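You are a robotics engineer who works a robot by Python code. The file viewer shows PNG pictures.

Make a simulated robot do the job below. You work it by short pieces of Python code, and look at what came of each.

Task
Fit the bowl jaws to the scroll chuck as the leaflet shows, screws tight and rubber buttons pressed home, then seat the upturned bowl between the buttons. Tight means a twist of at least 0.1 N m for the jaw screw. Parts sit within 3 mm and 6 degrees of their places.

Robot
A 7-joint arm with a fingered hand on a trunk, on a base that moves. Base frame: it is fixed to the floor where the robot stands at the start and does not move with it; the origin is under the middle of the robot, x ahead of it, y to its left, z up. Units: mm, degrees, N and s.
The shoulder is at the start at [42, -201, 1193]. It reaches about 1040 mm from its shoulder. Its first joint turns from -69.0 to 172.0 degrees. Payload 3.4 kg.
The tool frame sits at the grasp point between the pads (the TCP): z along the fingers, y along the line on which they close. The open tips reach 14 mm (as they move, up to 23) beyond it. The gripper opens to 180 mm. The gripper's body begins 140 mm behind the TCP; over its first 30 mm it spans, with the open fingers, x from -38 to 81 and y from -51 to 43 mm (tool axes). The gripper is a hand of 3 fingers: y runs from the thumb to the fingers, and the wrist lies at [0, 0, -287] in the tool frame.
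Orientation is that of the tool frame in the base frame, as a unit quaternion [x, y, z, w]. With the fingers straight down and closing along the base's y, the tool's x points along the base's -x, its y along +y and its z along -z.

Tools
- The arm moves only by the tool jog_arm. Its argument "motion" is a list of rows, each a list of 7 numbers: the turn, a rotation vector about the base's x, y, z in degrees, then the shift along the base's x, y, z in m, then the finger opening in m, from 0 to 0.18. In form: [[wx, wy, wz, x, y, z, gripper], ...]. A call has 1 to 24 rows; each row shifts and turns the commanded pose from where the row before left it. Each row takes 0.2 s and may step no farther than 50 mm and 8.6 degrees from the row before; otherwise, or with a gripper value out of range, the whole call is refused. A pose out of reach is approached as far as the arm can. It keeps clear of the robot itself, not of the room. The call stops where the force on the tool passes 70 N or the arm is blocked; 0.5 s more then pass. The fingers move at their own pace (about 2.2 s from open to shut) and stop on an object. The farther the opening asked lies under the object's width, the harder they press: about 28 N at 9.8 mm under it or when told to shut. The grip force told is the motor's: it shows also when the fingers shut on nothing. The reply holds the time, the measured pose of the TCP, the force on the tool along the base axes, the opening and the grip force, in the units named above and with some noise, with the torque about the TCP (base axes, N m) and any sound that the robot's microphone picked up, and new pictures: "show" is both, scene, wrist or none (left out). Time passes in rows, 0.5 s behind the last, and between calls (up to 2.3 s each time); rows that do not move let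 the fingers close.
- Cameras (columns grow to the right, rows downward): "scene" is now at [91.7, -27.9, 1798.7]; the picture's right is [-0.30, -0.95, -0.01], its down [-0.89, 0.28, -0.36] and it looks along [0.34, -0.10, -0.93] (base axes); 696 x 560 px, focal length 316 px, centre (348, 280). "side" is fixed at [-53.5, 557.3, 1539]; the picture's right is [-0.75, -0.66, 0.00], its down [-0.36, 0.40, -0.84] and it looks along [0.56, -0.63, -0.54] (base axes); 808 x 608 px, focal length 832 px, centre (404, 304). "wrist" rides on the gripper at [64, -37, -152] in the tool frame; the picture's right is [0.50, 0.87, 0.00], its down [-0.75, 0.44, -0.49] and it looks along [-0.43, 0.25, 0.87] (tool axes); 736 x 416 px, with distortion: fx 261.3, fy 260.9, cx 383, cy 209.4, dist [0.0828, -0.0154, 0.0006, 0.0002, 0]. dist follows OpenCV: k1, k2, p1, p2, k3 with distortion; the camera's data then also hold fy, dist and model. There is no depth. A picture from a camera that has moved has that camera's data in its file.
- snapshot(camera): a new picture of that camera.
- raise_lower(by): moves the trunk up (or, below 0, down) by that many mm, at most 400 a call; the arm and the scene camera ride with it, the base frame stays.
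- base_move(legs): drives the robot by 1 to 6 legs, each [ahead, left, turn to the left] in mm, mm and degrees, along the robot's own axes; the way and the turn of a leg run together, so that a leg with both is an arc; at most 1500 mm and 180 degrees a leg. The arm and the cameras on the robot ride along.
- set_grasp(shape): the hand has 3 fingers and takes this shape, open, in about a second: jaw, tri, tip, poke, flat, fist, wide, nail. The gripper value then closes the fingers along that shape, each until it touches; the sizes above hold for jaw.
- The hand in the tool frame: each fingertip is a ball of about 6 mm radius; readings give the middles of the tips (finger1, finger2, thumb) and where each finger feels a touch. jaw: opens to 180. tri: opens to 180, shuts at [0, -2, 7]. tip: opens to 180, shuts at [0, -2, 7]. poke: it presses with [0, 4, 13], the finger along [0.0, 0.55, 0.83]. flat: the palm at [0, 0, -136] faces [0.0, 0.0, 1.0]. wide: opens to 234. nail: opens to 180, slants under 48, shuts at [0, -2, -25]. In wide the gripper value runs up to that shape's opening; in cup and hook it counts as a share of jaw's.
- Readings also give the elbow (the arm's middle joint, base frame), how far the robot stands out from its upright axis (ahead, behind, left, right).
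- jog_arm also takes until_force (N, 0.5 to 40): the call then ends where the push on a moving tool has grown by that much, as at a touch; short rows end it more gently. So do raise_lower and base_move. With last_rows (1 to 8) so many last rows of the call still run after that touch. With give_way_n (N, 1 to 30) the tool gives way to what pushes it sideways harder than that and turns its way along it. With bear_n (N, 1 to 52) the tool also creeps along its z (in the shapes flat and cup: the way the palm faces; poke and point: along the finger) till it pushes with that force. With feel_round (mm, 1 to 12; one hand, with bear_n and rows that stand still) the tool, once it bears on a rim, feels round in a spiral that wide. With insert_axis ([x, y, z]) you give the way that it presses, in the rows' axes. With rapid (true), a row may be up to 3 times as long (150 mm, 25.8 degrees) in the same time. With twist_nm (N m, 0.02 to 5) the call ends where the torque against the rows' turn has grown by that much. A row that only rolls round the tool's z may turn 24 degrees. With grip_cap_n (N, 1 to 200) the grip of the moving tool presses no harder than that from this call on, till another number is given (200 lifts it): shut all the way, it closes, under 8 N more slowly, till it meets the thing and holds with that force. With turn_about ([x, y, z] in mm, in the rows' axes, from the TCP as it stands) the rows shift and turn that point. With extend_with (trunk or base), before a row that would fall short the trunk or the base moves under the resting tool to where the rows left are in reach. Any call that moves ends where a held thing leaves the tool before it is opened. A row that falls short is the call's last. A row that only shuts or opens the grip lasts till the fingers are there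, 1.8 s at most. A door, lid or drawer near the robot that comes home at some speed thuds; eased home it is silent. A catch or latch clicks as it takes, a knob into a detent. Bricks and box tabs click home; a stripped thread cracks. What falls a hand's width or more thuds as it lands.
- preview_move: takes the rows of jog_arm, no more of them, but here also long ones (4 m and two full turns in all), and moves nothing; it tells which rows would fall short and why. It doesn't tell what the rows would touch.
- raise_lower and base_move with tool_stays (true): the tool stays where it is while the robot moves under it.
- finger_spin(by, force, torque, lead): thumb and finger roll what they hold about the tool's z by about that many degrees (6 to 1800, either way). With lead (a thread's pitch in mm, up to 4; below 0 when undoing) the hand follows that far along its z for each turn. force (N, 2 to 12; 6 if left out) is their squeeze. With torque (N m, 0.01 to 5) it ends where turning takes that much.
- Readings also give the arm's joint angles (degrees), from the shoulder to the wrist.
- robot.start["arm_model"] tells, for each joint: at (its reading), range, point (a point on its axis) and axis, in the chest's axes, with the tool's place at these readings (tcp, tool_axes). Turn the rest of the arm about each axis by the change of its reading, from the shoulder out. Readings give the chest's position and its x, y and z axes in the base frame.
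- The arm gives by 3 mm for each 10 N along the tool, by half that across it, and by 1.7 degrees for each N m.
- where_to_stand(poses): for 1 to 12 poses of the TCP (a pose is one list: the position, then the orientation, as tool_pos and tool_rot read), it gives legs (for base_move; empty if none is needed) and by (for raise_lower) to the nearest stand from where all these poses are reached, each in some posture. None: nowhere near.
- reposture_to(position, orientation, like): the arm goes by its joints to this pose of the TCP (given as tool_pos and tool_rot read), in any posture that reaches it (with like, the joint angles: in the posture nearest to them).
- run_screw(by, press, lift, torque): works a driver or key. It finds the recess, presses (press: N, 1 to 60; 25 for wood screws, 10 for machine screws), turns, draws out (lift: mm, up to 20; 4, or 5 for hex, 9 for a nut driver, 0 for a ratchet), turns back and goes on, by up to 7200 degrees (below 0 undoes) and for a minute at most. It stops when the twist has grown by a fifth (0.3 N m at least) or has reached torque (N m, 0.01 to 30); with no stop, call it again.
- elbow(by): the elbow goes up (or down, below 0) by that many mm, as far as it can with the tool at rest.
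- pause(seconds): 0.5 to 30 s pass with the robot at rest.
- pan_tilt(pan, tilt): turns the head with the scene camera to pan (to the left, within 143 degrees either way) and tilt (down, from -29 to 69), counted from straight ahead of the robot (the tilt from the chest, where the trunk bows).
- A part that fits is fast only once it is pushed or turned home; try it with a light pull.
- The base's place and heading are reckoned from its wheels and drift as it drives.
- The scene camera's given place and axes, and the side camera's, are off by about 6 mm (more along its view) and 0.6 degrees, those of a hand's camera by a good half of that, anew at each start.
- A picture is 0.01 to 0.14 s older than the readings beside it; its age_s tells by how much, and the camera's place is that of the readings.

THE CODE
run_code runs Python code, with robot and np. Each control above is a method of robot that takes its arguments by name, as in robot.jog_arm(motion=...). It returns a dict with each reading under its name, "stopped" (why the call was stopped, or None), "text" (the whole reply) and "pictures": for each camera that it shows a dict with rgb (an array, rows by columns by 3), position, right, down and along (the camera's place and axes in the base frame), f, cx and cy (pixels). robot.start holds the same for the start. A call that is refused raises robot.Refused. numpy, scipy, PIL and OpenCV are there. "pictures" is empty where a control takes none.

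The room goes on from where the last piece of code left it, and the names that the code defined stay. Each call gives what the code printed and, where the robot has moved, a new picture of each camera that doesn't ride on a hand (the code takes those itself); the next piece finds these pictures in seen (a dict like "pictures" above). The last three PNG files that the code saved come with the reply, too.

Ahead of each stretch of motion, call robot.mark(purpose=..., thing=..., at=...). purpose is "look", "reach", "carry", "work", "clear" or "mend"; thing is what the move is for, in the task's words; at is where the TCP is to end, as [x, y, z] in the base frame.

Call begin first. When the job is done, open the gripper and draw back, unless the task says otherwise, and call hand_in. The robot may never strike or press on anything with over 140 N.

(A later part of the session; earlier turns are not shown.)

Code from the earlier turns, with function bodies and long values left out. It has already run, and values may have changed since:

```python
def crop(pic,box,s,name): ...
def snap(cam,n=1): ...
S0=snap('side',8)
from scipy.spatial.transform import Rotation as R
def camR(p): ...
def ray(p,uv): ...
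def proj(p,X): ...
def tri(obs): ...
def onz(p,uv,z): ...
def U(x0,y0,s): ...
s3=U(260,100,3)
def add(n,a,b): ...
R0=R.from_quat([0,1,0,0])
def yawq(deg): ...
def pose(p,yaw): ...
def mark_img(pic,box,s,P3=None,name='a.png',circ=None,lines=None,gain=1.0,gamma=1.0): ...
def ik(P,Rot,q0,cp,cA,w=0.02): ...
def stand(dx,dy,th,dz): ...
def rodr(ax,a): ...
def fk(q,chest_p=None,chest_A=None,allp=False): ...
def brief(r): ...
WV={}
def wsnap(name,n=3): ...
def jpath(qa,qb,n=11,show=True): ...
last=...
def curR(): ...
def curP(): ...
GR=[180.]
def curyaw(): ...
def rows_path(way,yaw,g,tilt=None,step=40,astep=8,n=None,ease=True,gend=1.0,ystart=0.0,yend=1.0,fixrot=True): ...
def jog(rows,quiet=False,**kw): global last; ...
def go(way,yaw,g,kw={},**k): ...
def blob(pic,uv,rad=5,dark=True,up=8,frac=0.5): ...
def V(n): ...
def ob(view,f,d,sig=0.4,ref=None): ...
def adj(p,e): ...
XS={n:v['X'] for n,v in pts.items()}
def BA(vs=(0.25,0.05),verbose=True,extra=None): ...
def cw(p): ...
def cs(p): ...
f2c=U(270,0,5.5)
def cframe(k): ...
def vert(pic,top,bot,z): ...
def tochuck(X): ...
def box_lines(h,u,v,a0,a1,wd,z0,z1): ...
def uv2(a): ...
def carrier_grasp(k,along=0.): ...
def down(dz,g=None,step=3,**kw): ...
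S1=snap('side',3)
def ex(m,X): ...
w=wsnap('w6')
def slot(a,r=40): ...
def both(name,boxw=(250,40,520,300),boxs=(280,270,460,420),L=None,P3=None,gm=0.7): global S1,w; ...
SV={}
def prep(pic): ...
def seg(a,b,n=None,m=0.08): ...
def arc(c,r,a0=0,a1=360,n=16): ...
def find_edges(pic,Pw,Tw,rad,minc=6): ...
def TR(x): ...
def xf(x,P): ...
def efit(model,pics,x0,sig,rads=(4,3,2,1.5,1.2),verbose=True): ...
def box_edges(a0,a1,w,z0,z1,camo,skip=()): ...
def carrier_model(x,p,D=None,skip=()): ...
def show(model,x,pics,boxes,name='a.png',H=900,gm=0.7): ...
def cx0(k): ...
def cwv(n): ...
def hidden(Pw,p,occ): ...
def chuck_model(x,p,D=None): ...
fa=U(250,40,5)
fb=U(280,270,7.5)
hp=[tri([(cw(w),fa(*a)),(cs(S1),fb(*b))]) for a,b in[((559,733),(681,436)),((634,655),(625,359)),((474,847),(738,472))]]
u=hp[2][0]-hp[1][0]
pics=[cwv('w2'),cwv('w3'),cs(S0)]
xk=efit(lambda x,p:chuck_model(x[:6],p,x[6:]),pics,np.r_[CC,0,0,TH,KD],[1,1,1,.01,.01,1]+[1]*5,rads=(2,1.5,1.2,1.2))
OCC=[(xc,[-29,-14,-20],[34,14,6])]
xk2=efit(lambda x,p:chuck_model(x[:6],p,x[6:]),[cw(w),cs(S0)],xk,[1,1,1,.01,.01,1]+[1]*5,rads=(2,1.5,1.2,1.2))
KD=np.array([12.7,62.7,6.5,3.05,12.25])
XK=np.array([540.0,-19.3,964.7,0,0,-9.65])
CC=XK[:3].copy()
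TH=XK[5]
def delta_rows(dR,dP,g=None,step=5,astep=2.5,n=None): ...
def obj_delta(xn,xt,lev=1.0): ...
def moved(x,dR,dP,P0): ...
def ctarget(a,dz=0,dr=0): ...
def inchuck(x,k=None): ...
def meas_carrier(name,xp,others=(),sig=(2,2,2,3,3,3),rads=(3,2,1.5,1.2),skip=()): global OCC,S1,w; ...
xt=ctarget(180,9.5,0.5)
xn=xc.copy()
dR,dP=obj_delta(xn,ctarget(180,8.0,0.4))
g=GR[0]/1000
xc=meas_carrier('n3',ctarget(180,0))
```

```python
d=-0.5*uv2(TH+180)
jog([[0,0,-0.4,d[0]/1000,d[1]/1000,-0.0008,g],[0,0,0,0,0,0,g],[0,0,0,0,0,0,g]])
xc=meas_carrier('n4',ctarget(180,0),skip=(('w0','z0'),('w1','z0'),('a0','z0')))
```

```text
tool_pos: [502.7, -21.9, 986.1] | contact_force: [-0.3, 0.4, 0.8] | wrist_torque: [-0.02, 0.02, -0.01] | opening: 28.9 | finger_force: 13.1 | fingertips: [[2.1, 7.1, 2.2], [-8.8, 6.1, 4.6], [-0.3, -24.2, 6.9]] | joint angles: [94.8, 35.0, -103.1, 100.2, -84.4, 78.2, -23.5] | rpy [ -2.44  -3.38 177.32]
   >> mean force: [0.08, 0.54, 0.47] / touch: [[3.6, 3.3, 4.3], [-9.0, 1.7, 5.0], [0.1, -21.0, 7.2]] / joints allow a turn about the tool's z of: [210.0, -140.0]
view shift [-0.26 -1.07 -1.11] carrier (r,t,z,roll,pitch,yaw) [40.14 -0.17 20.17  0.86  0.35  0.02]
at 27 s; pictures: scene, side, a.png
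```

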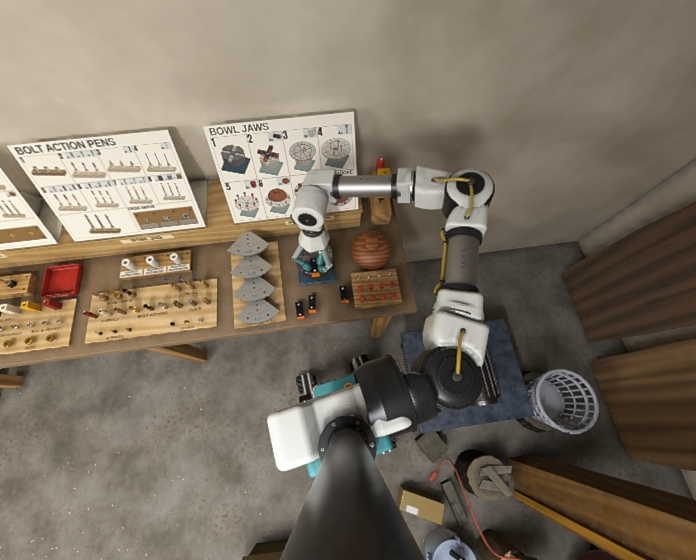

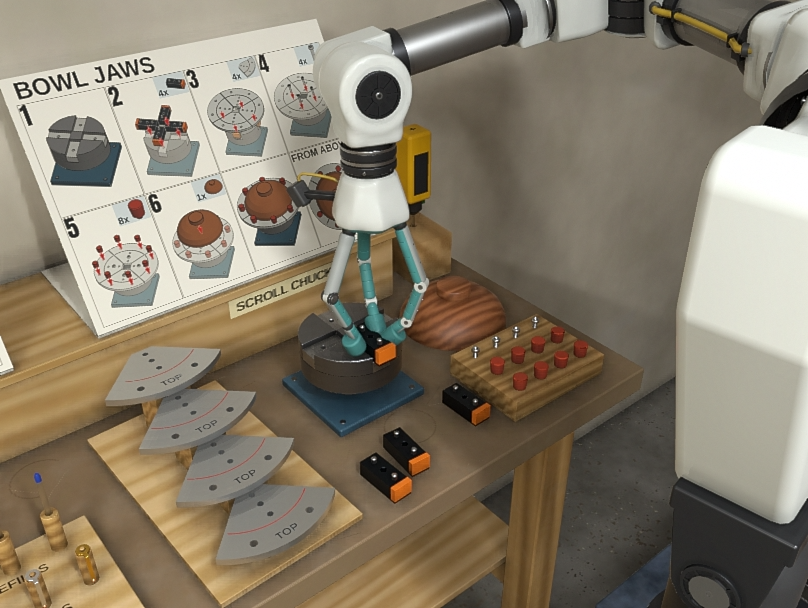

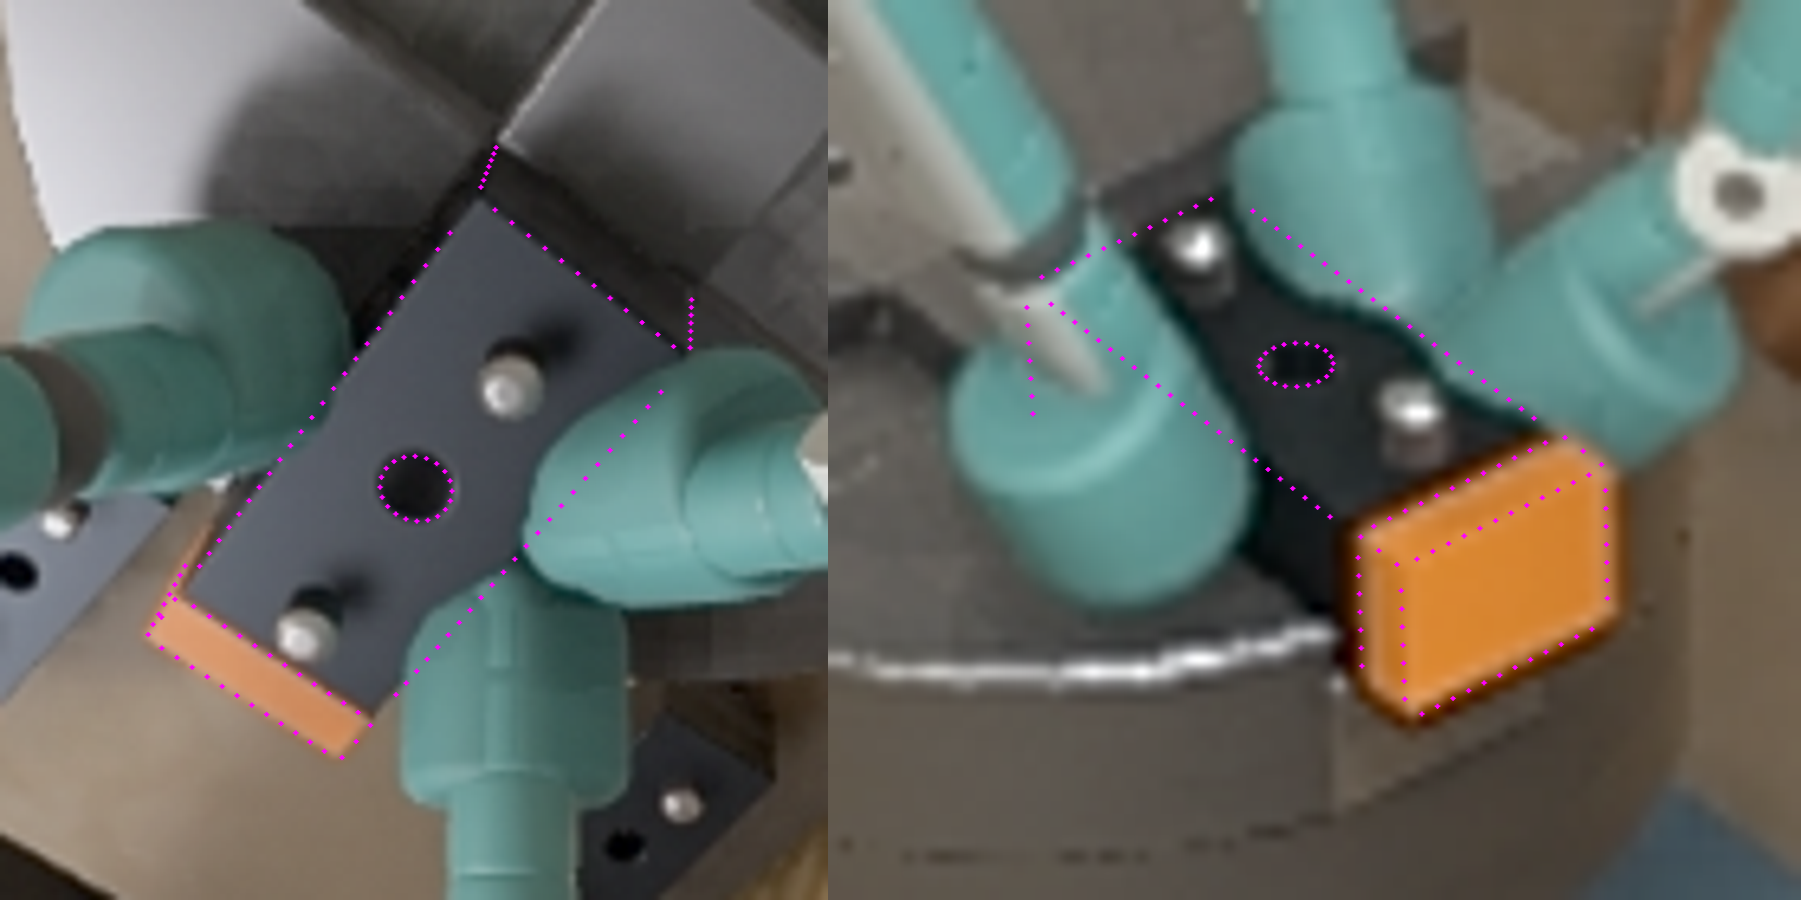

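```python
robot.mark(purpose='clear',thing='jaw carrier',at=[500,-22,1020])
jog([[0,0,0,0,0,0,0.044],[0,0,0,0,0,0.003,0.05],[0.8,1.1,0,0,0,0.008,0.054],[0.8,1.1,0,0,0,0.012,0.054],[0.8,1.1,0,-0.004,-0.002,0.012,0.054]])
SK=(('w0','z0'),('w1','z0'),('a0','z0'))
xc=meas_carrier('n5',ctarget(180,1),skip=SK); PL={180:xc}
```

```text
tool_pos: [498.2, -24.3, 1021.0] | contact_force: [0.4, 0.2, -0.3] | wrist_torque: [-0.01, -0.03, -0.01] | opening: 54.0 | finger_force: 0.0 | fingertips: [[29.1, 16.9, 6.2], [-29.1, 16.8, 6.8], [-0.3, -34.3, 7.3]] | joint angles: [96.0, 36.6, -100.7, 99.2, -79.1, 81.2, -26.4] | rpy [ -4.33  -6.75 177.5 ]
   >> joints allow a turn about the tool's z of: [200.0, -140.0]
view shift [ 1.34 -0.01  0.27] carrier (r,t,z,roll,pitch,yaw) [40.29  0.14 20.2  -0.5  -0.34 -0.16]
at 29 s; pictures: scene, side, a.png
```

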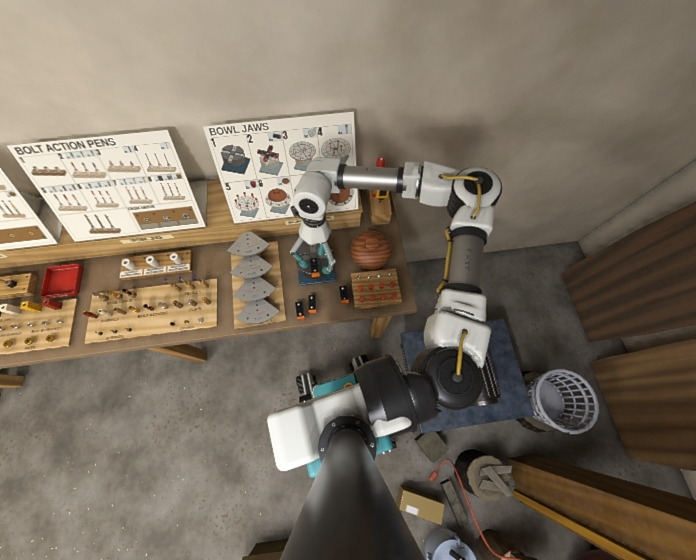

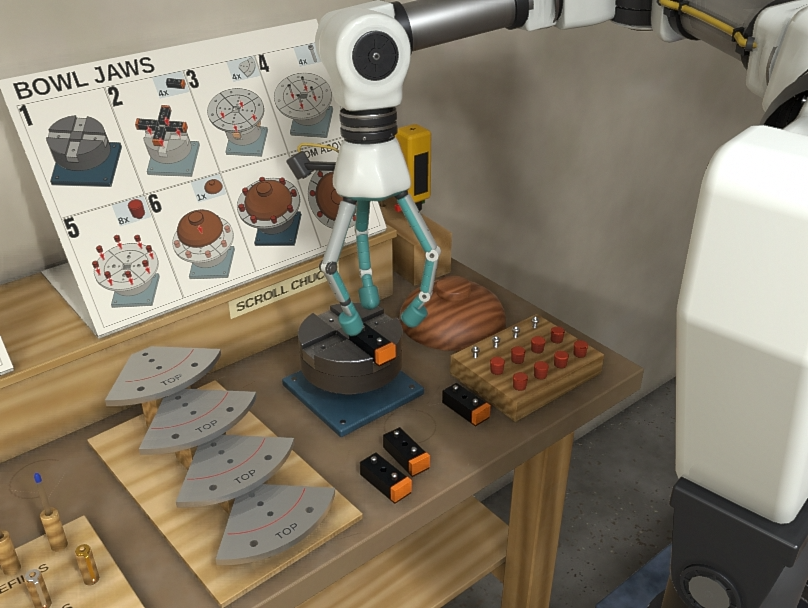

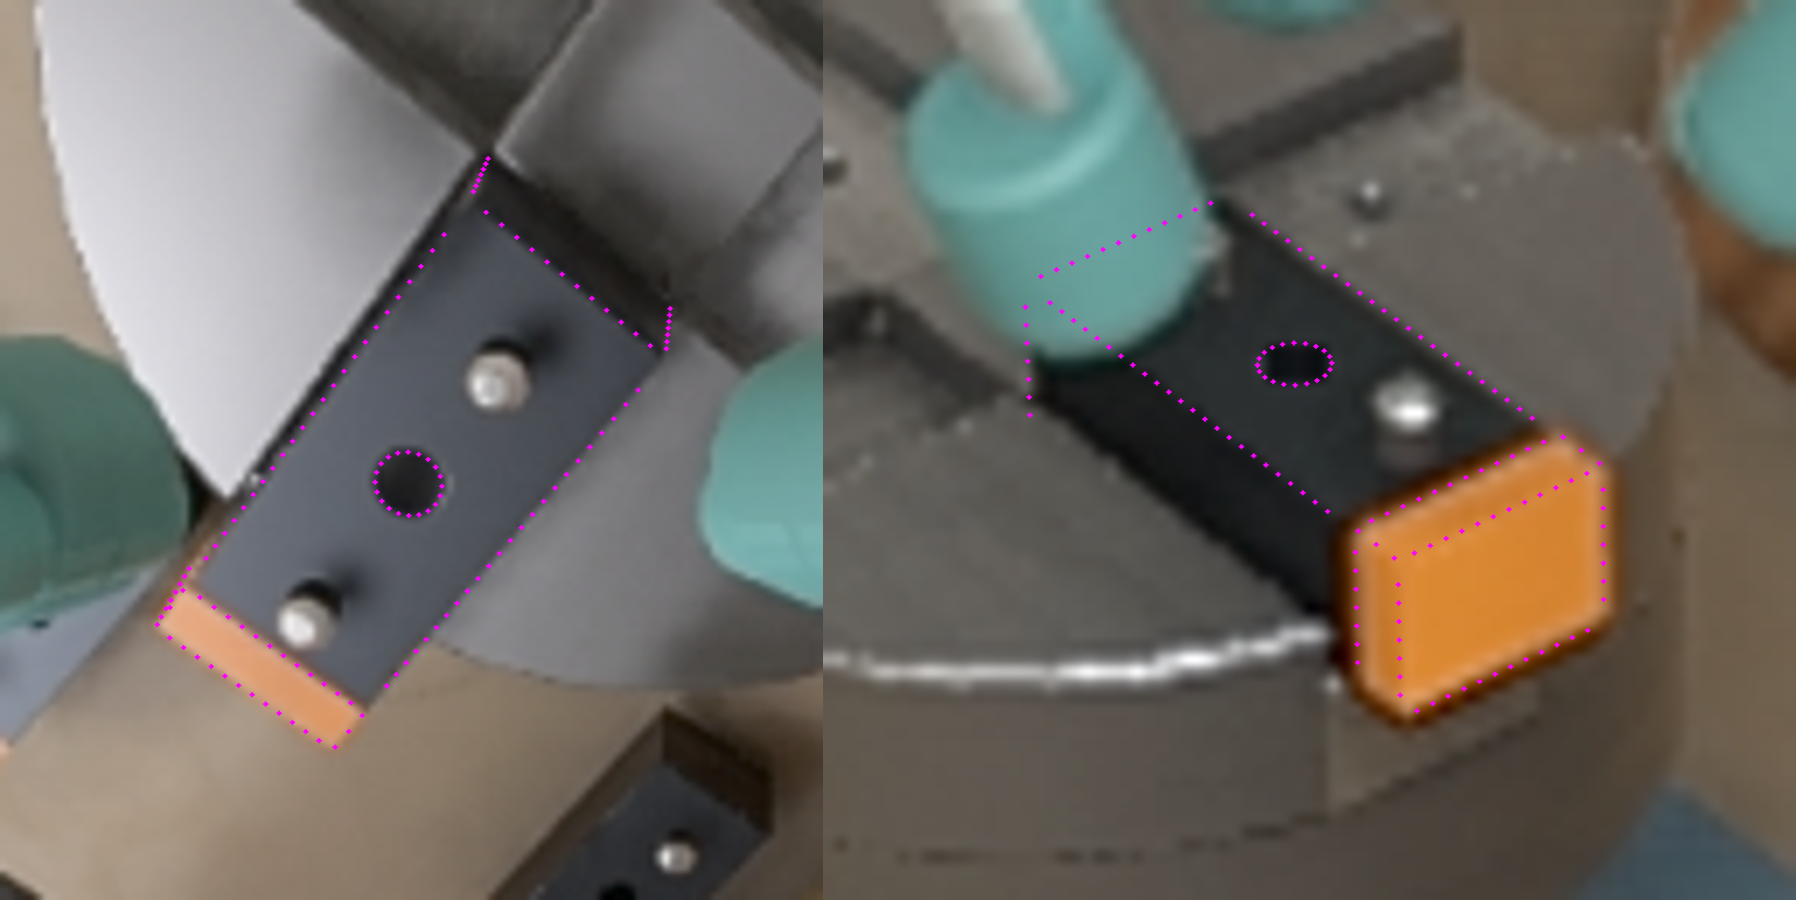

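```python
def cm2(x,p):
    camo=TR(x).inv().apply(p['position']-x[:3]);E=box_edges(-26.9,25.2,x[7],x[6],0,camo,('a1',))+[(*arc([0,0,0],3.5,n=20),True)]
    P_=np.vstack([e[0] for e in E]);T_=np.vstack([e[1] for e in E]);v=np.concatenate([np.full(len(e[0]),bool(e[2])) for e in E])
    return xf(x[:6],P_),TR(x).apply(T_),v
for k in(1,2,3,4):
    for h0 in(-18,-20): efit(cm2,[cwv('w4'),cwv('w5'),cs(S0)],np.r_[cx0(k),h0,12],[1,1,1,.01,.01,1,2,1],rads=(2,1.5,1.2,1.2))
e=61.4
def ring(z):
    L=[]
    for k in range(4):
        x=XK.copy();x[5]+=90*k
        L.append(xf(x,np.array([[e,12.5,z],[12.5,12.5,z],[12.5,-12.5,z],[e,-12.5,z],[e,12.5,z]])))
    return L
a=mark_img(cs(S0),(295,298,408,375),13,None,'a.png',lines=ring(0)+ring(6.5),gamma=0.6)
mark_img(cs(S0),(295,298,408,375),13,None,'b.png',gamma=0.6)
mark_img(cs(S1),(330,320,420,390),16,None,'c.png',gamma=0.5)
```

```text
fit [400.69  74.54 900.2    0.     0.   173.15 -19.7   11.75] sd [0.04 0.04 0.07 0.01 0.01 0.09 0.13 0.03] n [127, 124, 88] med 0.27599999999999997
fit [400.69  74.54 900.2    0.     0.   173.16 -19.71  11.75] sd [0.04 0.04 0.07 0.01 0.01 0.09 0.13 0.03] n [126, 124, 88] med 0.27599999999999997
fit [410.39  28.54 899.81   0.     0.   166.31 -18.82  11.94] sd [0.04 0.04 0.1  0.01 0.01 0.13 0.22 0.04] n [103, 96, 102] med 0.272
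fit [410.39  28.54 899.82   0.     0.   166.31 -18.84  11.94] sd [0.04 0.04 0.1  0.01 0.01 0.13 0.22 0.04] n [103, 96, 102] med 0.272
fit [402.78 -25.28 900.04  -0.     0.   174.71 -19.03  11.92] sd [0.05 0.03 0.1  0.01 0.01 0.11 0.18 0.03] n [114, 128, 111] med 0.18400000000000002
fit [402.78 -25.28 900.05  -0.     0.   174.71 -19.05  11.92] sd [0.05 0.03 0.1  0.01 0.01 0.11 0.18 0.03] n [114, 128, 111] med 0.188
fit [410.79 -81.85 899.82  -0.    -0.   172.19 -18.46  12.03] sd [0.07 0.08 0.13 0.01 0.01 0.15 0.14 0.04] n [62, 84, 111] med 0.128
fit [410.79 -81.85 899.82   0.    -0.   172.19 -18.47  12.03] sd [0.07 0.08 0.13 0.01 0.01 0.15 0.14 0.04] n [62, 84, 111] med 0.128
at 29 s; pictures: a.png, b.png, c.png
```

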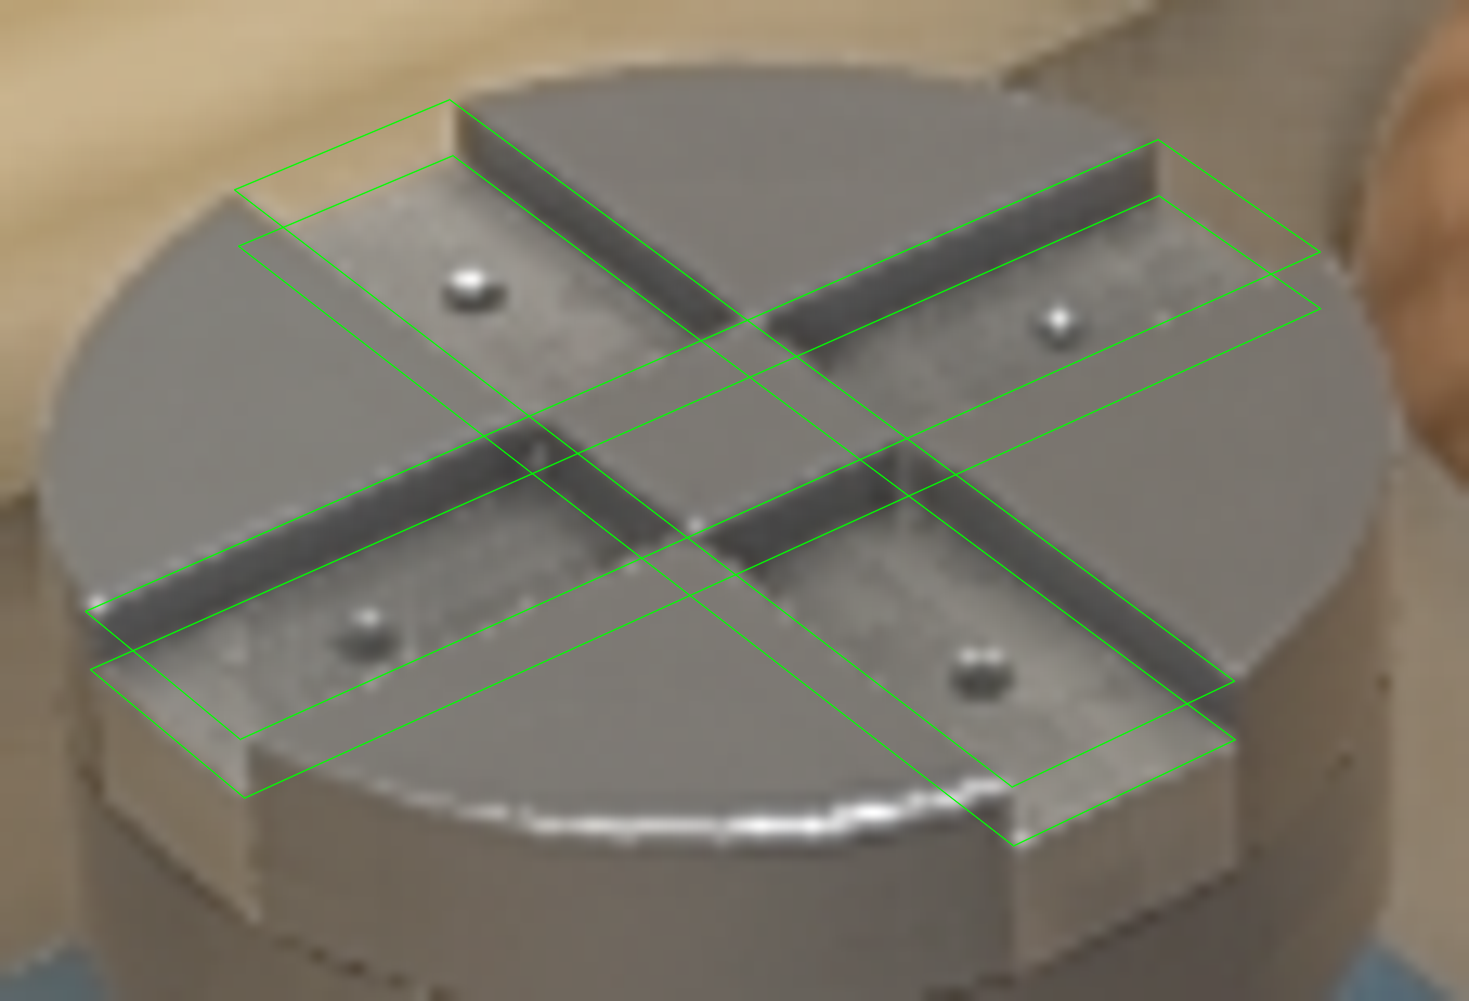

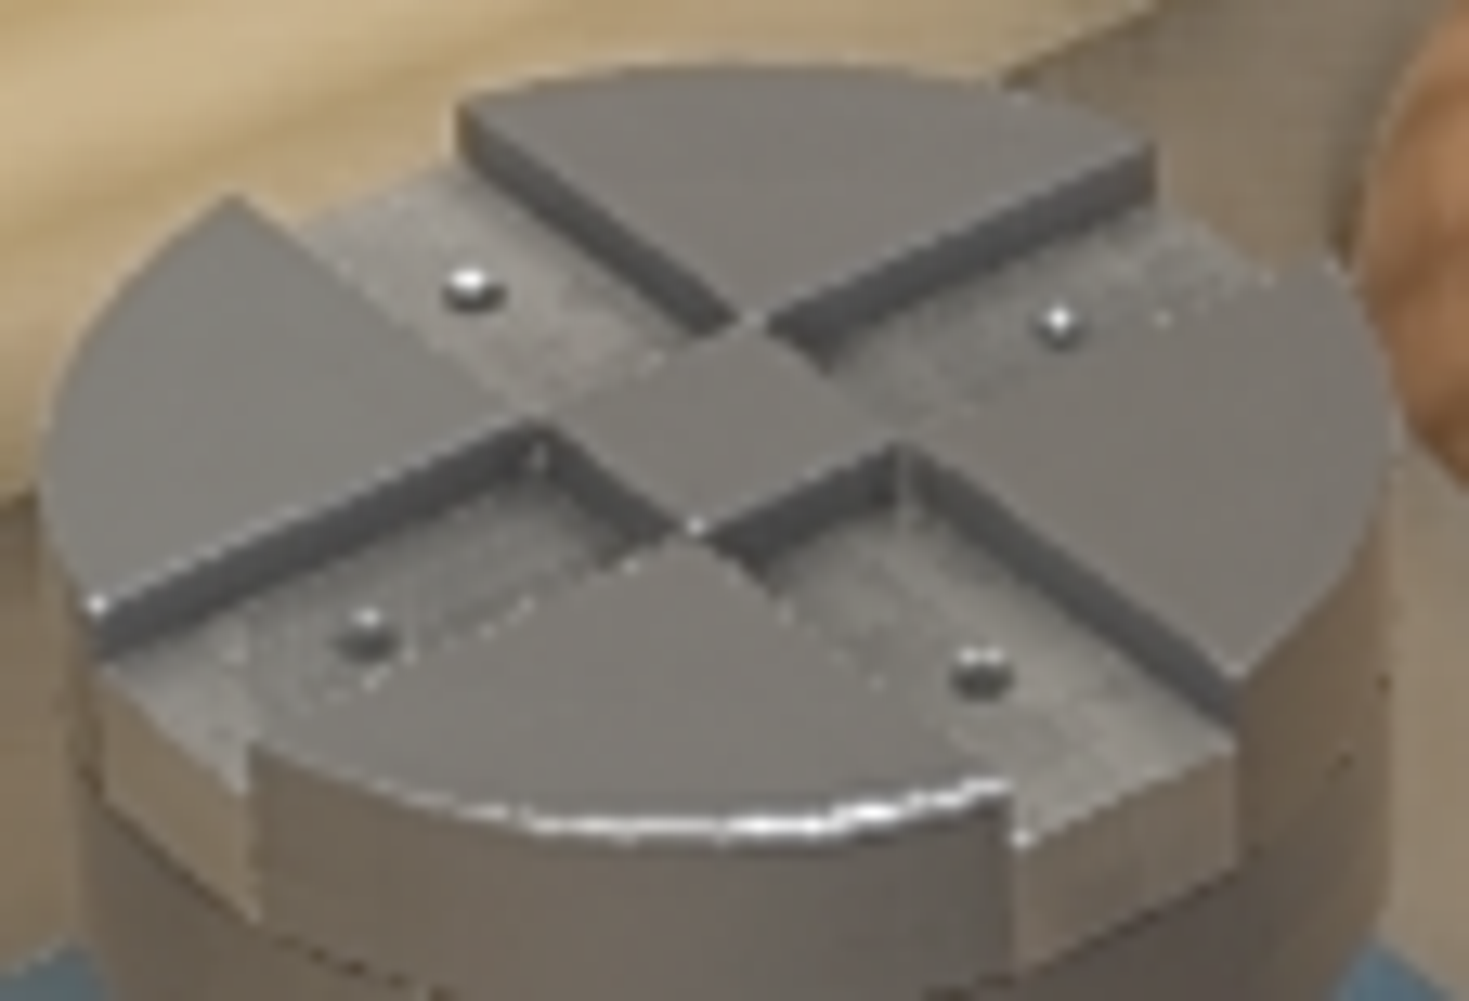

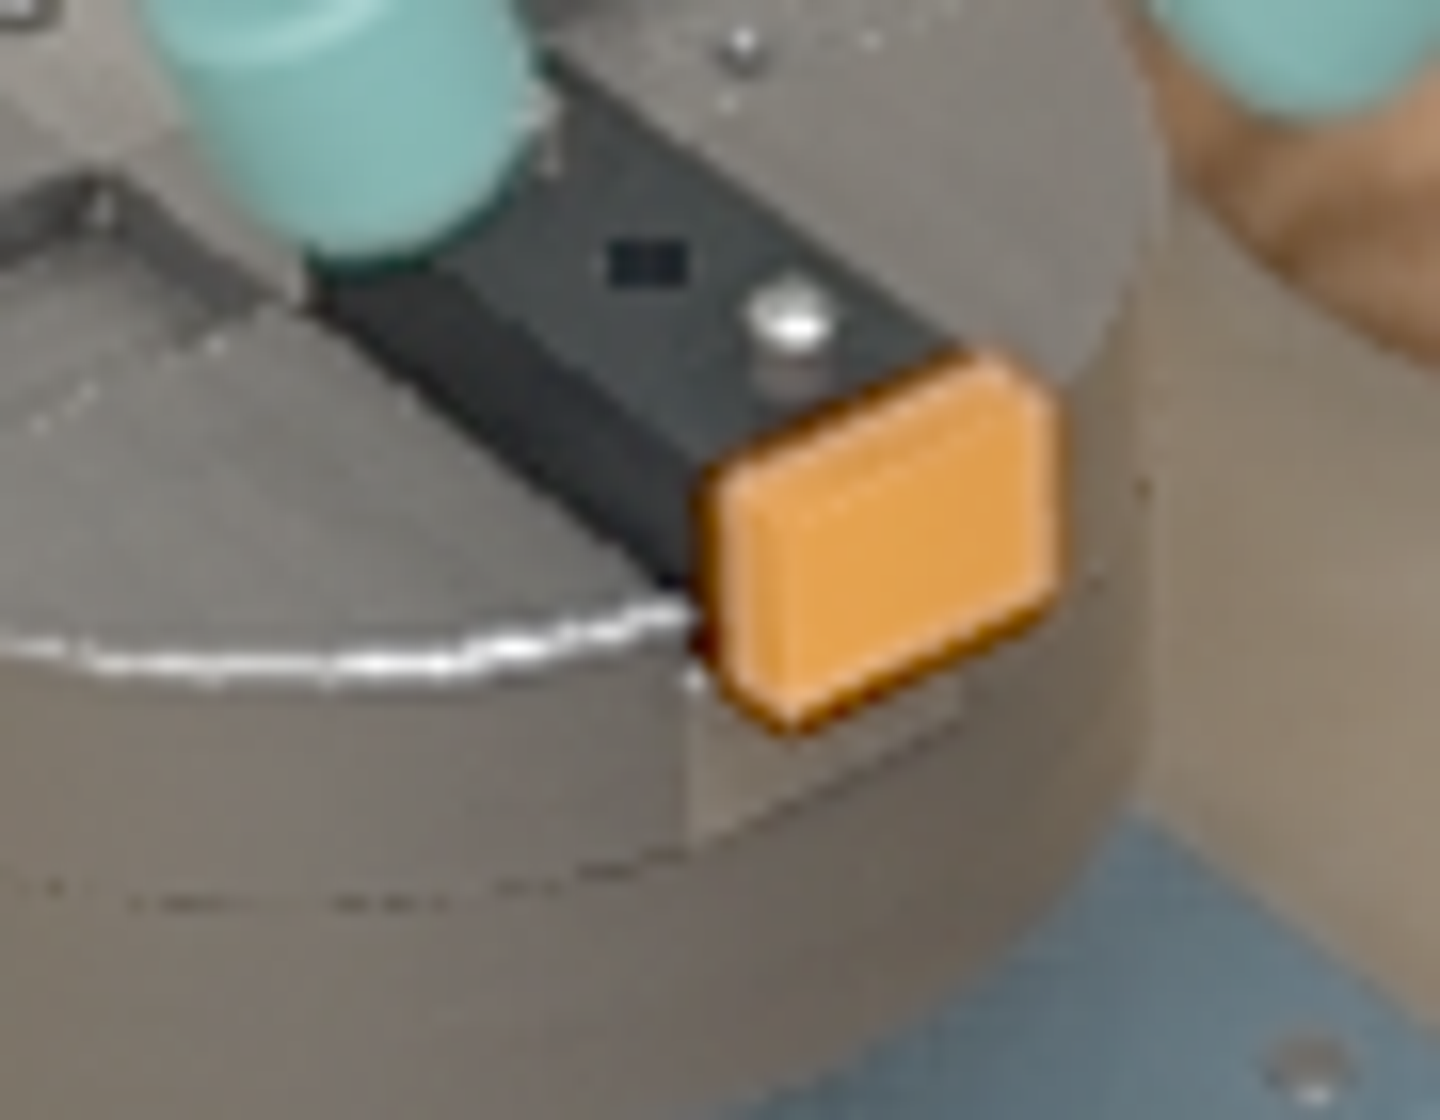

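```python
ZT=880.3; CH=20.2
def ctarget(a,dz=0,dr=0): return np.r_[(CC+(40+dr)*uv2(TH+a))[:2],CC[2]+CH+dz,0,0,TH+a]
w2=cwv('w2');w3=cwv('w3');w4=cwv('w4');SC=cs(S0)
BLK=[tri([(SC,s3(573,766)),(w2,f2c(617,582))]),tri([(SC,s3(767,903)),(w2,f2c(746,973)),(w4,U(200,40,4)(938,893))]),tri([(SC,s3(1031,765)),(w2,f2c(1262,805))]),tri([(SC,s3(829,642)),(w2,f2c(1210,350))])]
print(BLK)
# finger 2 joints at opening 53 (picture w5)
t5=WV['w5'];Rt=R.from_quat(t5['tool_rot']);f5=U(330,300,5)
for nm,xy,ang,off in[('f2 distal',(815,616),150,6),('f2 mid',(869,452),150,7),('th mid',(377,522),270,7)]:
    o,d=ray(SC,f5(*xy));o=Rt.inv().apply(o-t5['tool_pos']);d=Rt.inv().apply(d);n_=uv2(ang+90);n_=n_*np.sign(o@n_);t=(off-o@n_)/(d@n_);X=o+t*d;print(nm,'r',(X@uv2(ang)).round(1),'z',X[2].round(1))
def finger_pts(P,yaw,op):
    r=op/2+6;out=[]
    for ang in(30,150,270):
        out.append([P+yawq(yaw).apply((r+dr)*uv2(ang)+[0,0,7-dz]) for dr,dz in[(0,0),(6,7),(12,14),(18,21),(24,30),(30,42)]])
    return np.array(out)
p,y=carrier_grasp(4);p[2]=900.5;a_,b_=BLK[0][0],BLK[1][0];nb=np.cross([0,0,1],b_-a_);nb/=np.linalg.norm(nb);nb*=np.sign(nb[1])
F=finger_pts(p,y,46);print(p,y);print(((F-a_)@nb).round(1),F[0,:,2])
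```

```text
[(array([ 468.48, -126.47,  909.79]), [0.2, 0.2]), (array([ 351.99, -104.18,  911.95]), [0.7, 0.9, 0.3]), (array([ 322.18, -256.82,  909.27]), [0.4, 0.4]), (array([ 439.94, -279.15,  909.2 ]), [0.1, 0.1])]
f2 distal r 55.4 z -21.1
f2 mid r 64.8 z -71.6
th mid r 72.1 z -76.0
[410.15 -87.62 900.5 ] 171.6633961795287
[[13.8 11.   8.3  5.5  2.7 -0.1]
 [11.6  8.4  5.2  1.9 -1.3 -4.5]
 [56.2 62.2 68.2 74.1 80.1 86.1]] [893.5 900.5 907.5 914.5 923.5 935.5]
at 29 s; pictures: none, as the robot has not moved
```

```python
def cfit_static(k,pics):
    return efit(carrier_model,pics,cx0(k),[1.5,1.5,.3,.01,.01,1.5],rads=(2.5,1.5,1.2),verbose=False)
def camtcp(w):
    """TCP from the camera's place"""
    Rc=camR(w); Mt=np.array([[0.5,0.8660254,0],[-0.7537,0.4351,-0.4924],[-0.4264,0.2462,0.8704]]);Rt=Rc.T@Mt
    return w['position']-Rt@np.array([64.5,-37.4,-152.0])
print([ (camtcp(WV[k])-WV[k]['tool_pos']).round(1).tolist() for k in WV])
h,u,v=cframe(4); p=h+5*uv2(261.7); y=170.0
robot.mark(purpose='reach',thing='jaw carrier',at=[float(p[0]),float(p[1]),901])
go([[450,-62,1015],[p[0]+6,p[1]+3,975],[p[0],p[1],924]],y,44,step=28)
w=wsnap('r0'); x4=cfit_static(4,[cw(w)]); print(x4,cx0(4),camtcp(w),p)
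tp=[curP()+curR().apply(t) for t in last['fingertips']]
mark_img(cw(w),(260,80,520,290),5,[XS[n] for n in XS if n[0] in 'csu'],'a.png',[(t,6) for t in tp]+[(t-[0,0,23],6) for t in tp],gamma=0.7)
```

```text
[[0.9, 0.4, 0.7], [0.5, 0.1, -0.7], [-0.3, 0.6, 1.3], [0.6, -0.3, 0.4], [0.1, 0.2, -0.6], [-0.9, 1.1, 0.4], [-0.4, -0.5, 1.9], [1.0, 0.0, 1.0], [0.3, -1.7, -0.5], [0.1, -0.0, 0.4], [-1.4, -0.6, -2.0]]
tool_pos: [409.5, -88.5, 921.8] | contact_force: [-0.4, 1.1, 0.2] | wrist_torque: [0.01, -0.01, 0.0] | opening: 43.1 | finger_force: 0.0 | fingertips: [[24.4, 13.8, 7.0], [-24.4, 13.8, 6.9], [-0.2, -27.5, 6.3]] | joint angles: [91.7, 45.9, -108.5, 120.0, -98.5, 74.5, -4.9] | rpy [  0.01  -0.11 170.02]
   >> joints allow a turn about the tool's z of: [180.0, -160.0]
[410.9  -81.42 900.17   0.     0.   171.87] [411.02 -81.68 900.34   0.     0.   171.66] [410.23 -88.15 922.55] [410.3  -86.63 900.34]
at 31 s; pictures: scene, side, a.png
```

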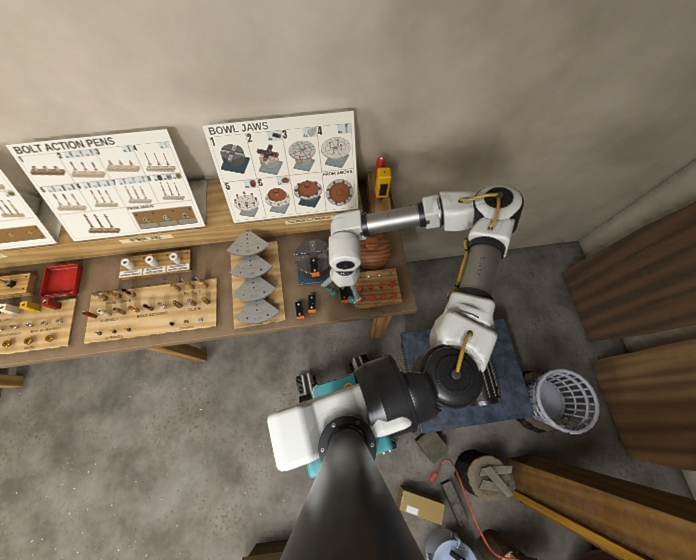

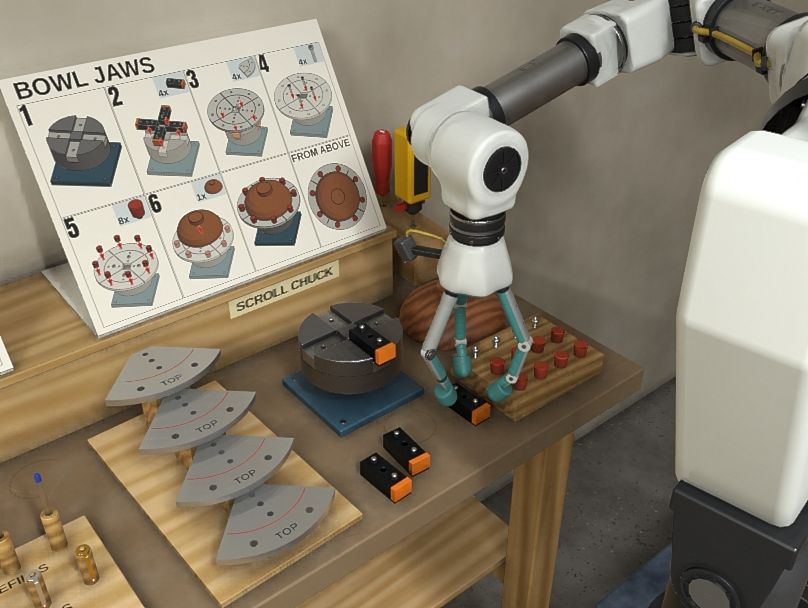

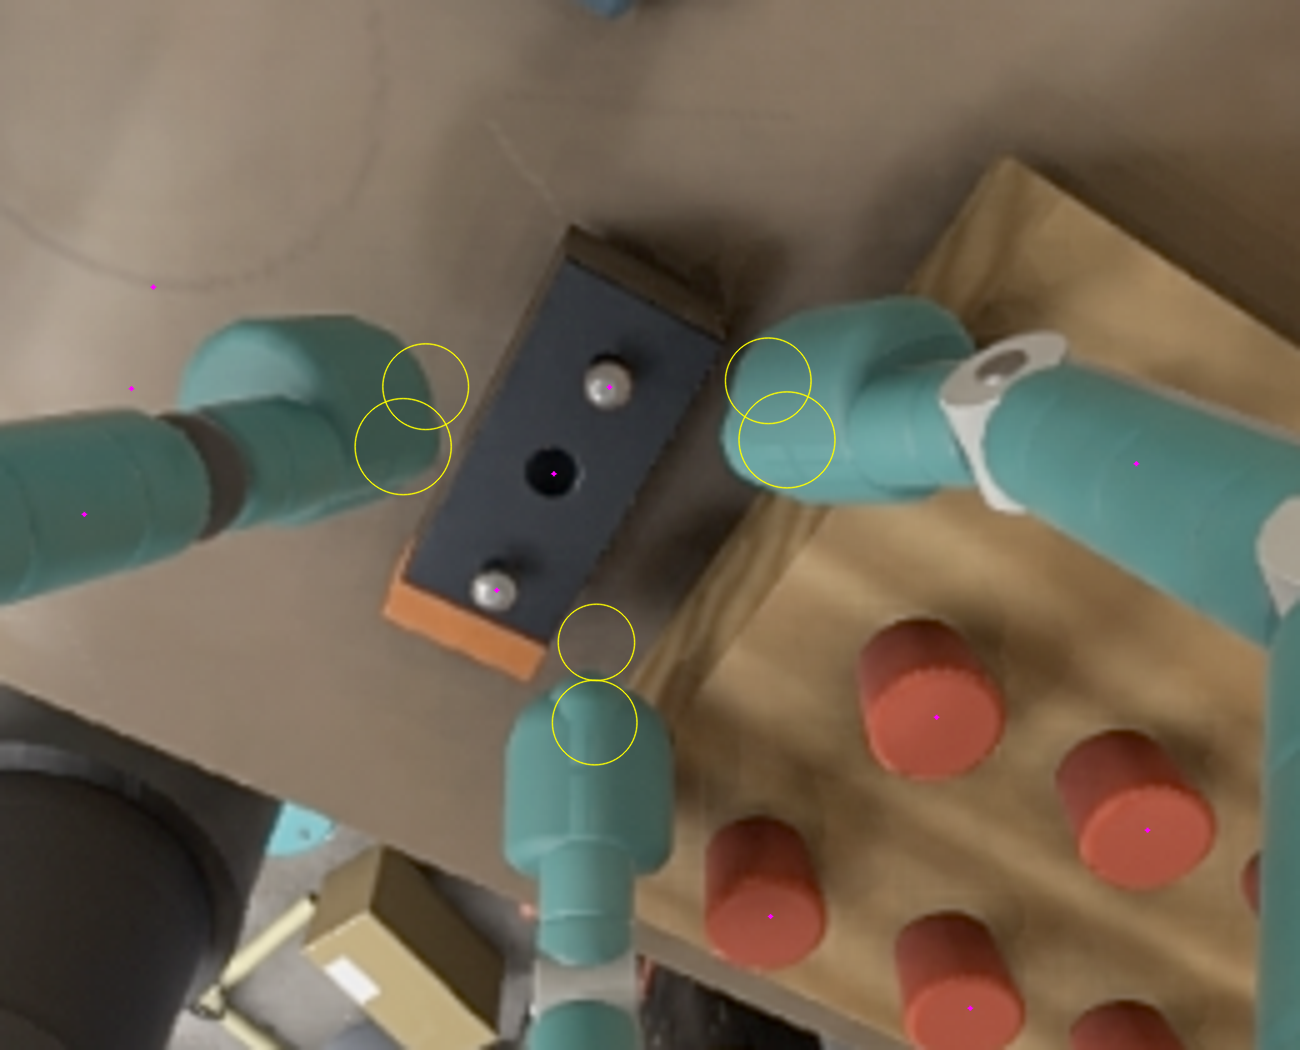

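```python
def est(w): return (camtcp(w)+w['tool_pos'])/2
def hover_tcp(a,z=1001): 
    t=slot(a)+8.5*uv2(TH+a+90); t[2]=z; return t
d=np.array([p[0],p[1],900.8])-est(w); g=0.044
r=jog([[0,0,0,d[0]/2000,d[1]/2000,d[2]/6000,g]]*2+[[0,0,0,0,0,d[2]/6000,g]]*4,until_force=3)
if not r['stopped']:
    jog([[0,0,0,0,0,0,0.024]]*2)
    w=wsnap('r1'); mark_img(cw(w),(260,80,520,290),5,[XS[n] for n in XS if n[0] in 'csu'],'b.png',gamma=0.7)
```

```text
tool_pos: [410.6, -85.2, 901.8] | contact_force: [-0.3, -0.2, 0.0] | wrist_torque: [-0.01, -0.01, 0.03] | opening: 43.7 | finger_force: 0.1 | fingertips: [[24.4, 13.8, 7.0], [-25.3, 14.7, 7.3], [-0.2, -27.5, 6.3]] | joint angles: [89.6, 45.0, -109.2, 118.7, -100.6, 73.2, -4.6] | rpy [  0.01  -0.11 170.02]
   >> touch: [-, [-24.6, 8.7, 6.7], -] / joints allow a turn about the tool's z of: [180.0, -170.0]
tool_pos: [411.0, -85.0, 901.4] | contact_force: [0.0, 0.5, 0.2] | wrist_torque: [0.02, -0.03, 0.02] | opening: 29.0 | finger_force: 15.8 | fingertips: [[5.8, 7.1, 3.6], [-4.4, 7.4, 3.7], [-0.1, -24.2, 6.0]] | joint angles: [89.5, 44.9, -109.2, 118.7, -100.7, 73.1, -4.6] | rpy [  0.01  -0.11 170.02]
   >> mean force: [-0.06, -0.24, 0.08] / touch: [[5.5, 3.7, 4.6], [-4.6, 4.0, 5.0], [0.1, -20.7, 5.9]] / joints allow a turn about the tool's z of: [180.0, -170.0]
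at 34 s; pictures: scene, side, b.png
```

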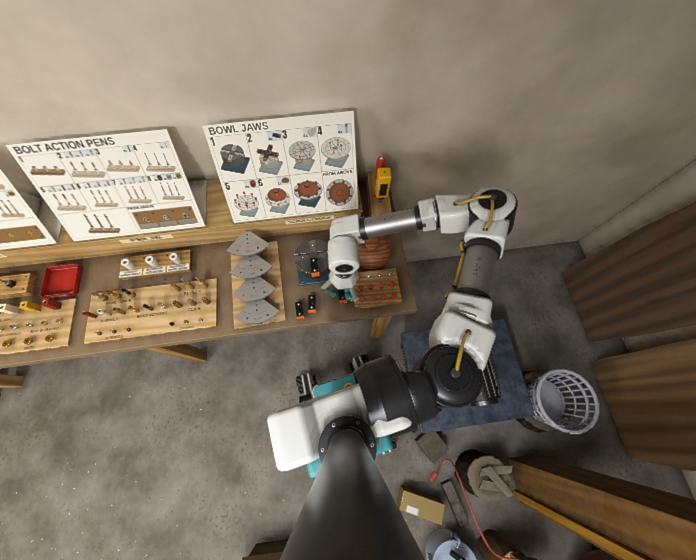

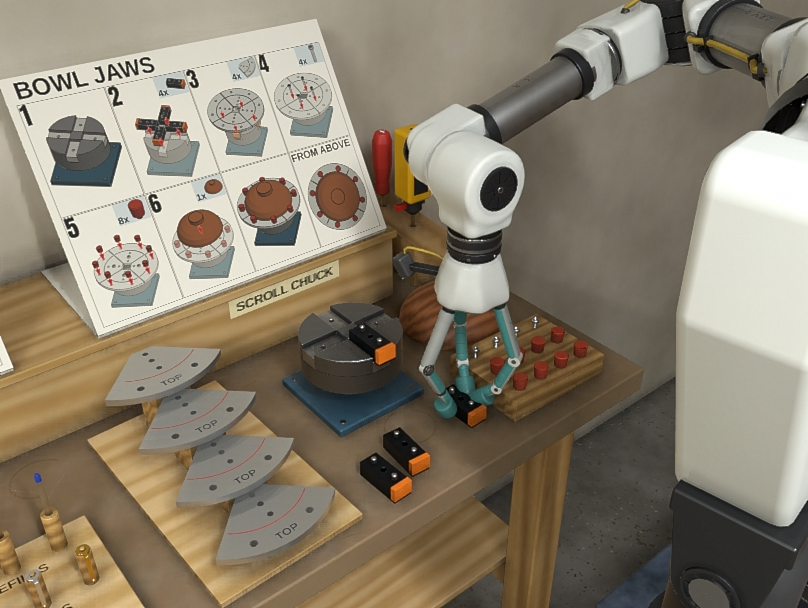

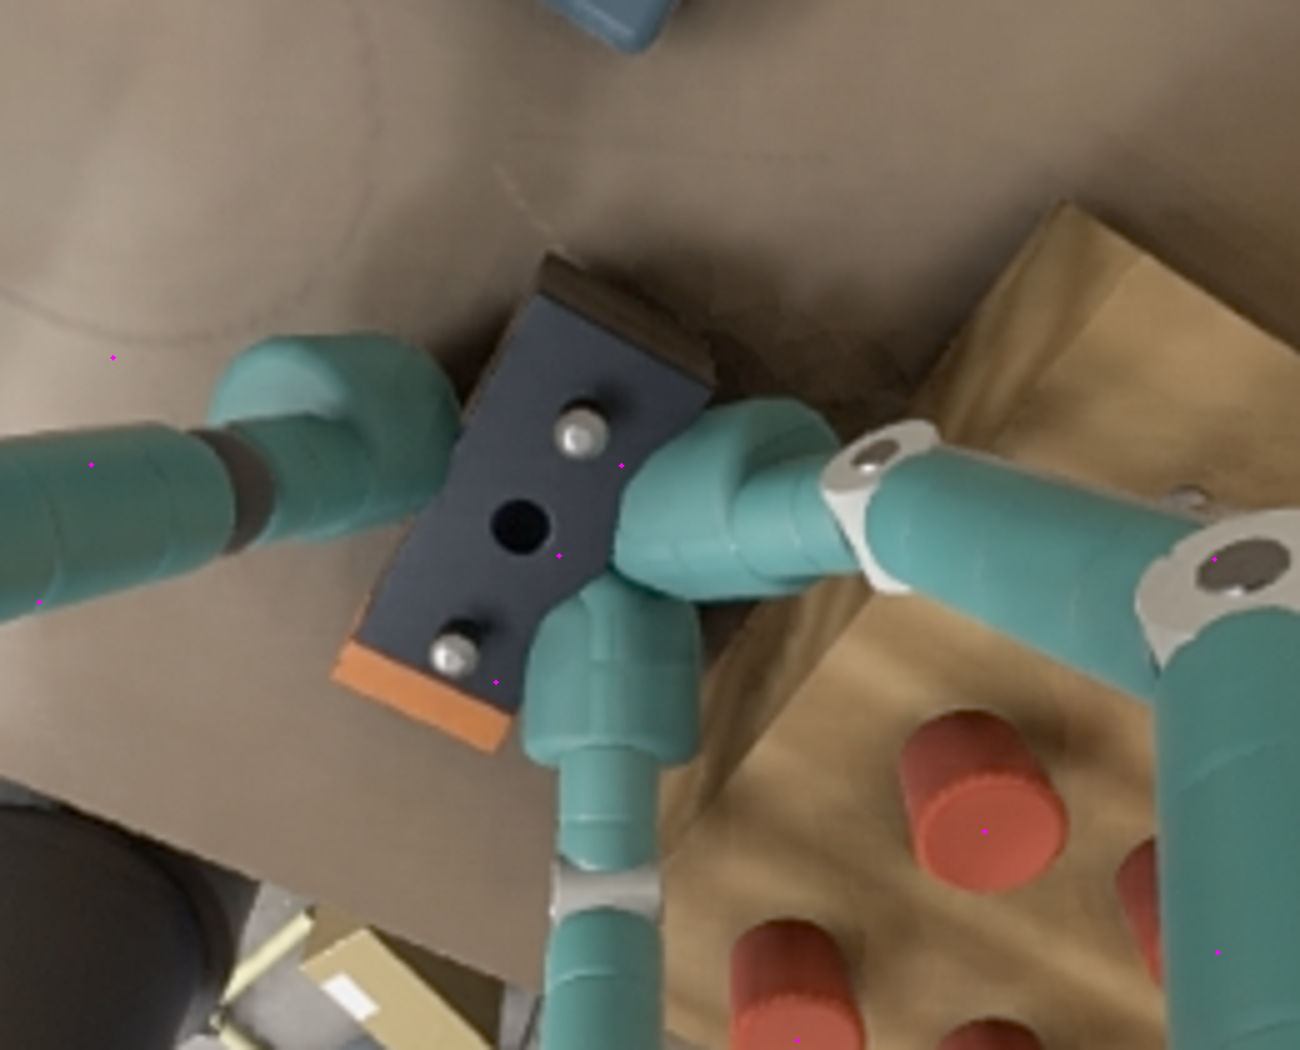

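```python
def inhand(x): # object pose in the tool frame
    return curR().inv().apply(x[:3]-curP()),curR().inv()*TR(x)
def predict(ih,yaw):
    Rn=curR()*ih[1];e=Rn.as_euler('yxz',degrees=True);return np.r_[curP()+curR().apply(ih[0]),e[1],e[0],yaw+((e[2]-yaw+180)%360-180)]
def still(n=1): return [[0,0,0,0,0,0,GR[0]/1000]]*n
x0=np.r_[curP()+curR().apply([0,-8.5,1]),0,0,curyaw()]
xh=efit(carrier_model,[cw(w),cs(snap('side',3))],x0,[2,2,1,2,2,3],rads=(3,2,1.5,1.2)); IH=inhand(xh)
def tcp_for(IH,xt):
    Rt=TR(xt)*IH[1].inv(); return xt[:3]-Rt.apply(IH[0]),(Rt*R0.inv()).as_euler('xyz',degrees=True)[2]
tp_,ty=tcp_for(IH,ctarget(270,12,0.5)); ty%=360; print(tp_,ty)
robot.mark(purpose='carry',thing='jaw carrier',at=[float(tp_[0]),float(tp_[1]),986])
c=curP()
jog(rows_path([c+[0,2,35],[c[0]+15,c[1],990],[c[0]+60,c[1]+8,1016],[tp_[0]-12,tp_[1]-2,1014],tp_],ty,24,step=28,ystart=0.15,yend=0.9)+still(2))
xc=meas_carrier('r2',predict(IH,260),others=list(PL.values()),sig=(2,2,2,4,4,4),rads=(4,3,2,1.5,1.2))
```

```text
fit [412.73 -75.77 899.97   2.5    0.32 171.35] sd [0.05 0.06 0.11 0.32 0.23 0.12] n [124, 102] med 0.23199999999999998
[542.47 -61.12 997.92] 259.02245669643094
tool_pos: [543.1, -61.8, 997.0] | contact_force: [0.3, 0.3, -1.9] | wrist_torque: [0.03, -0.01, -0.01] | opening: 29.2 | finger_force: 16.1 | fingertips: [[7.1, 6.0, 4.4], [-5.1, 6.8, 4.1], [-0.1, -26.0, 7.5]] | joint angles: [94.7, 37.3, -101.9, 96.9, -88.0, 80.5, -110.0] | rpy [   0.      0.   -100.71]
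   >> mean force: [0.05, -0.38, -2.0] / touch: [[6.3, 1.8, 5.3], [-5.3, 1.9, 5.5], [0.3, -21.6, 6.1]] / joints allow a turn about the tool's z of: [280.0, -60.0]
view shift [-0.27  2.4   0.14] carrier (r,t,z,roll,pitch,yaw) [40.58 -1.13 30.01  0.9   0.8  -0.74]
at 38 s; pictures: scene, side, a.png
```

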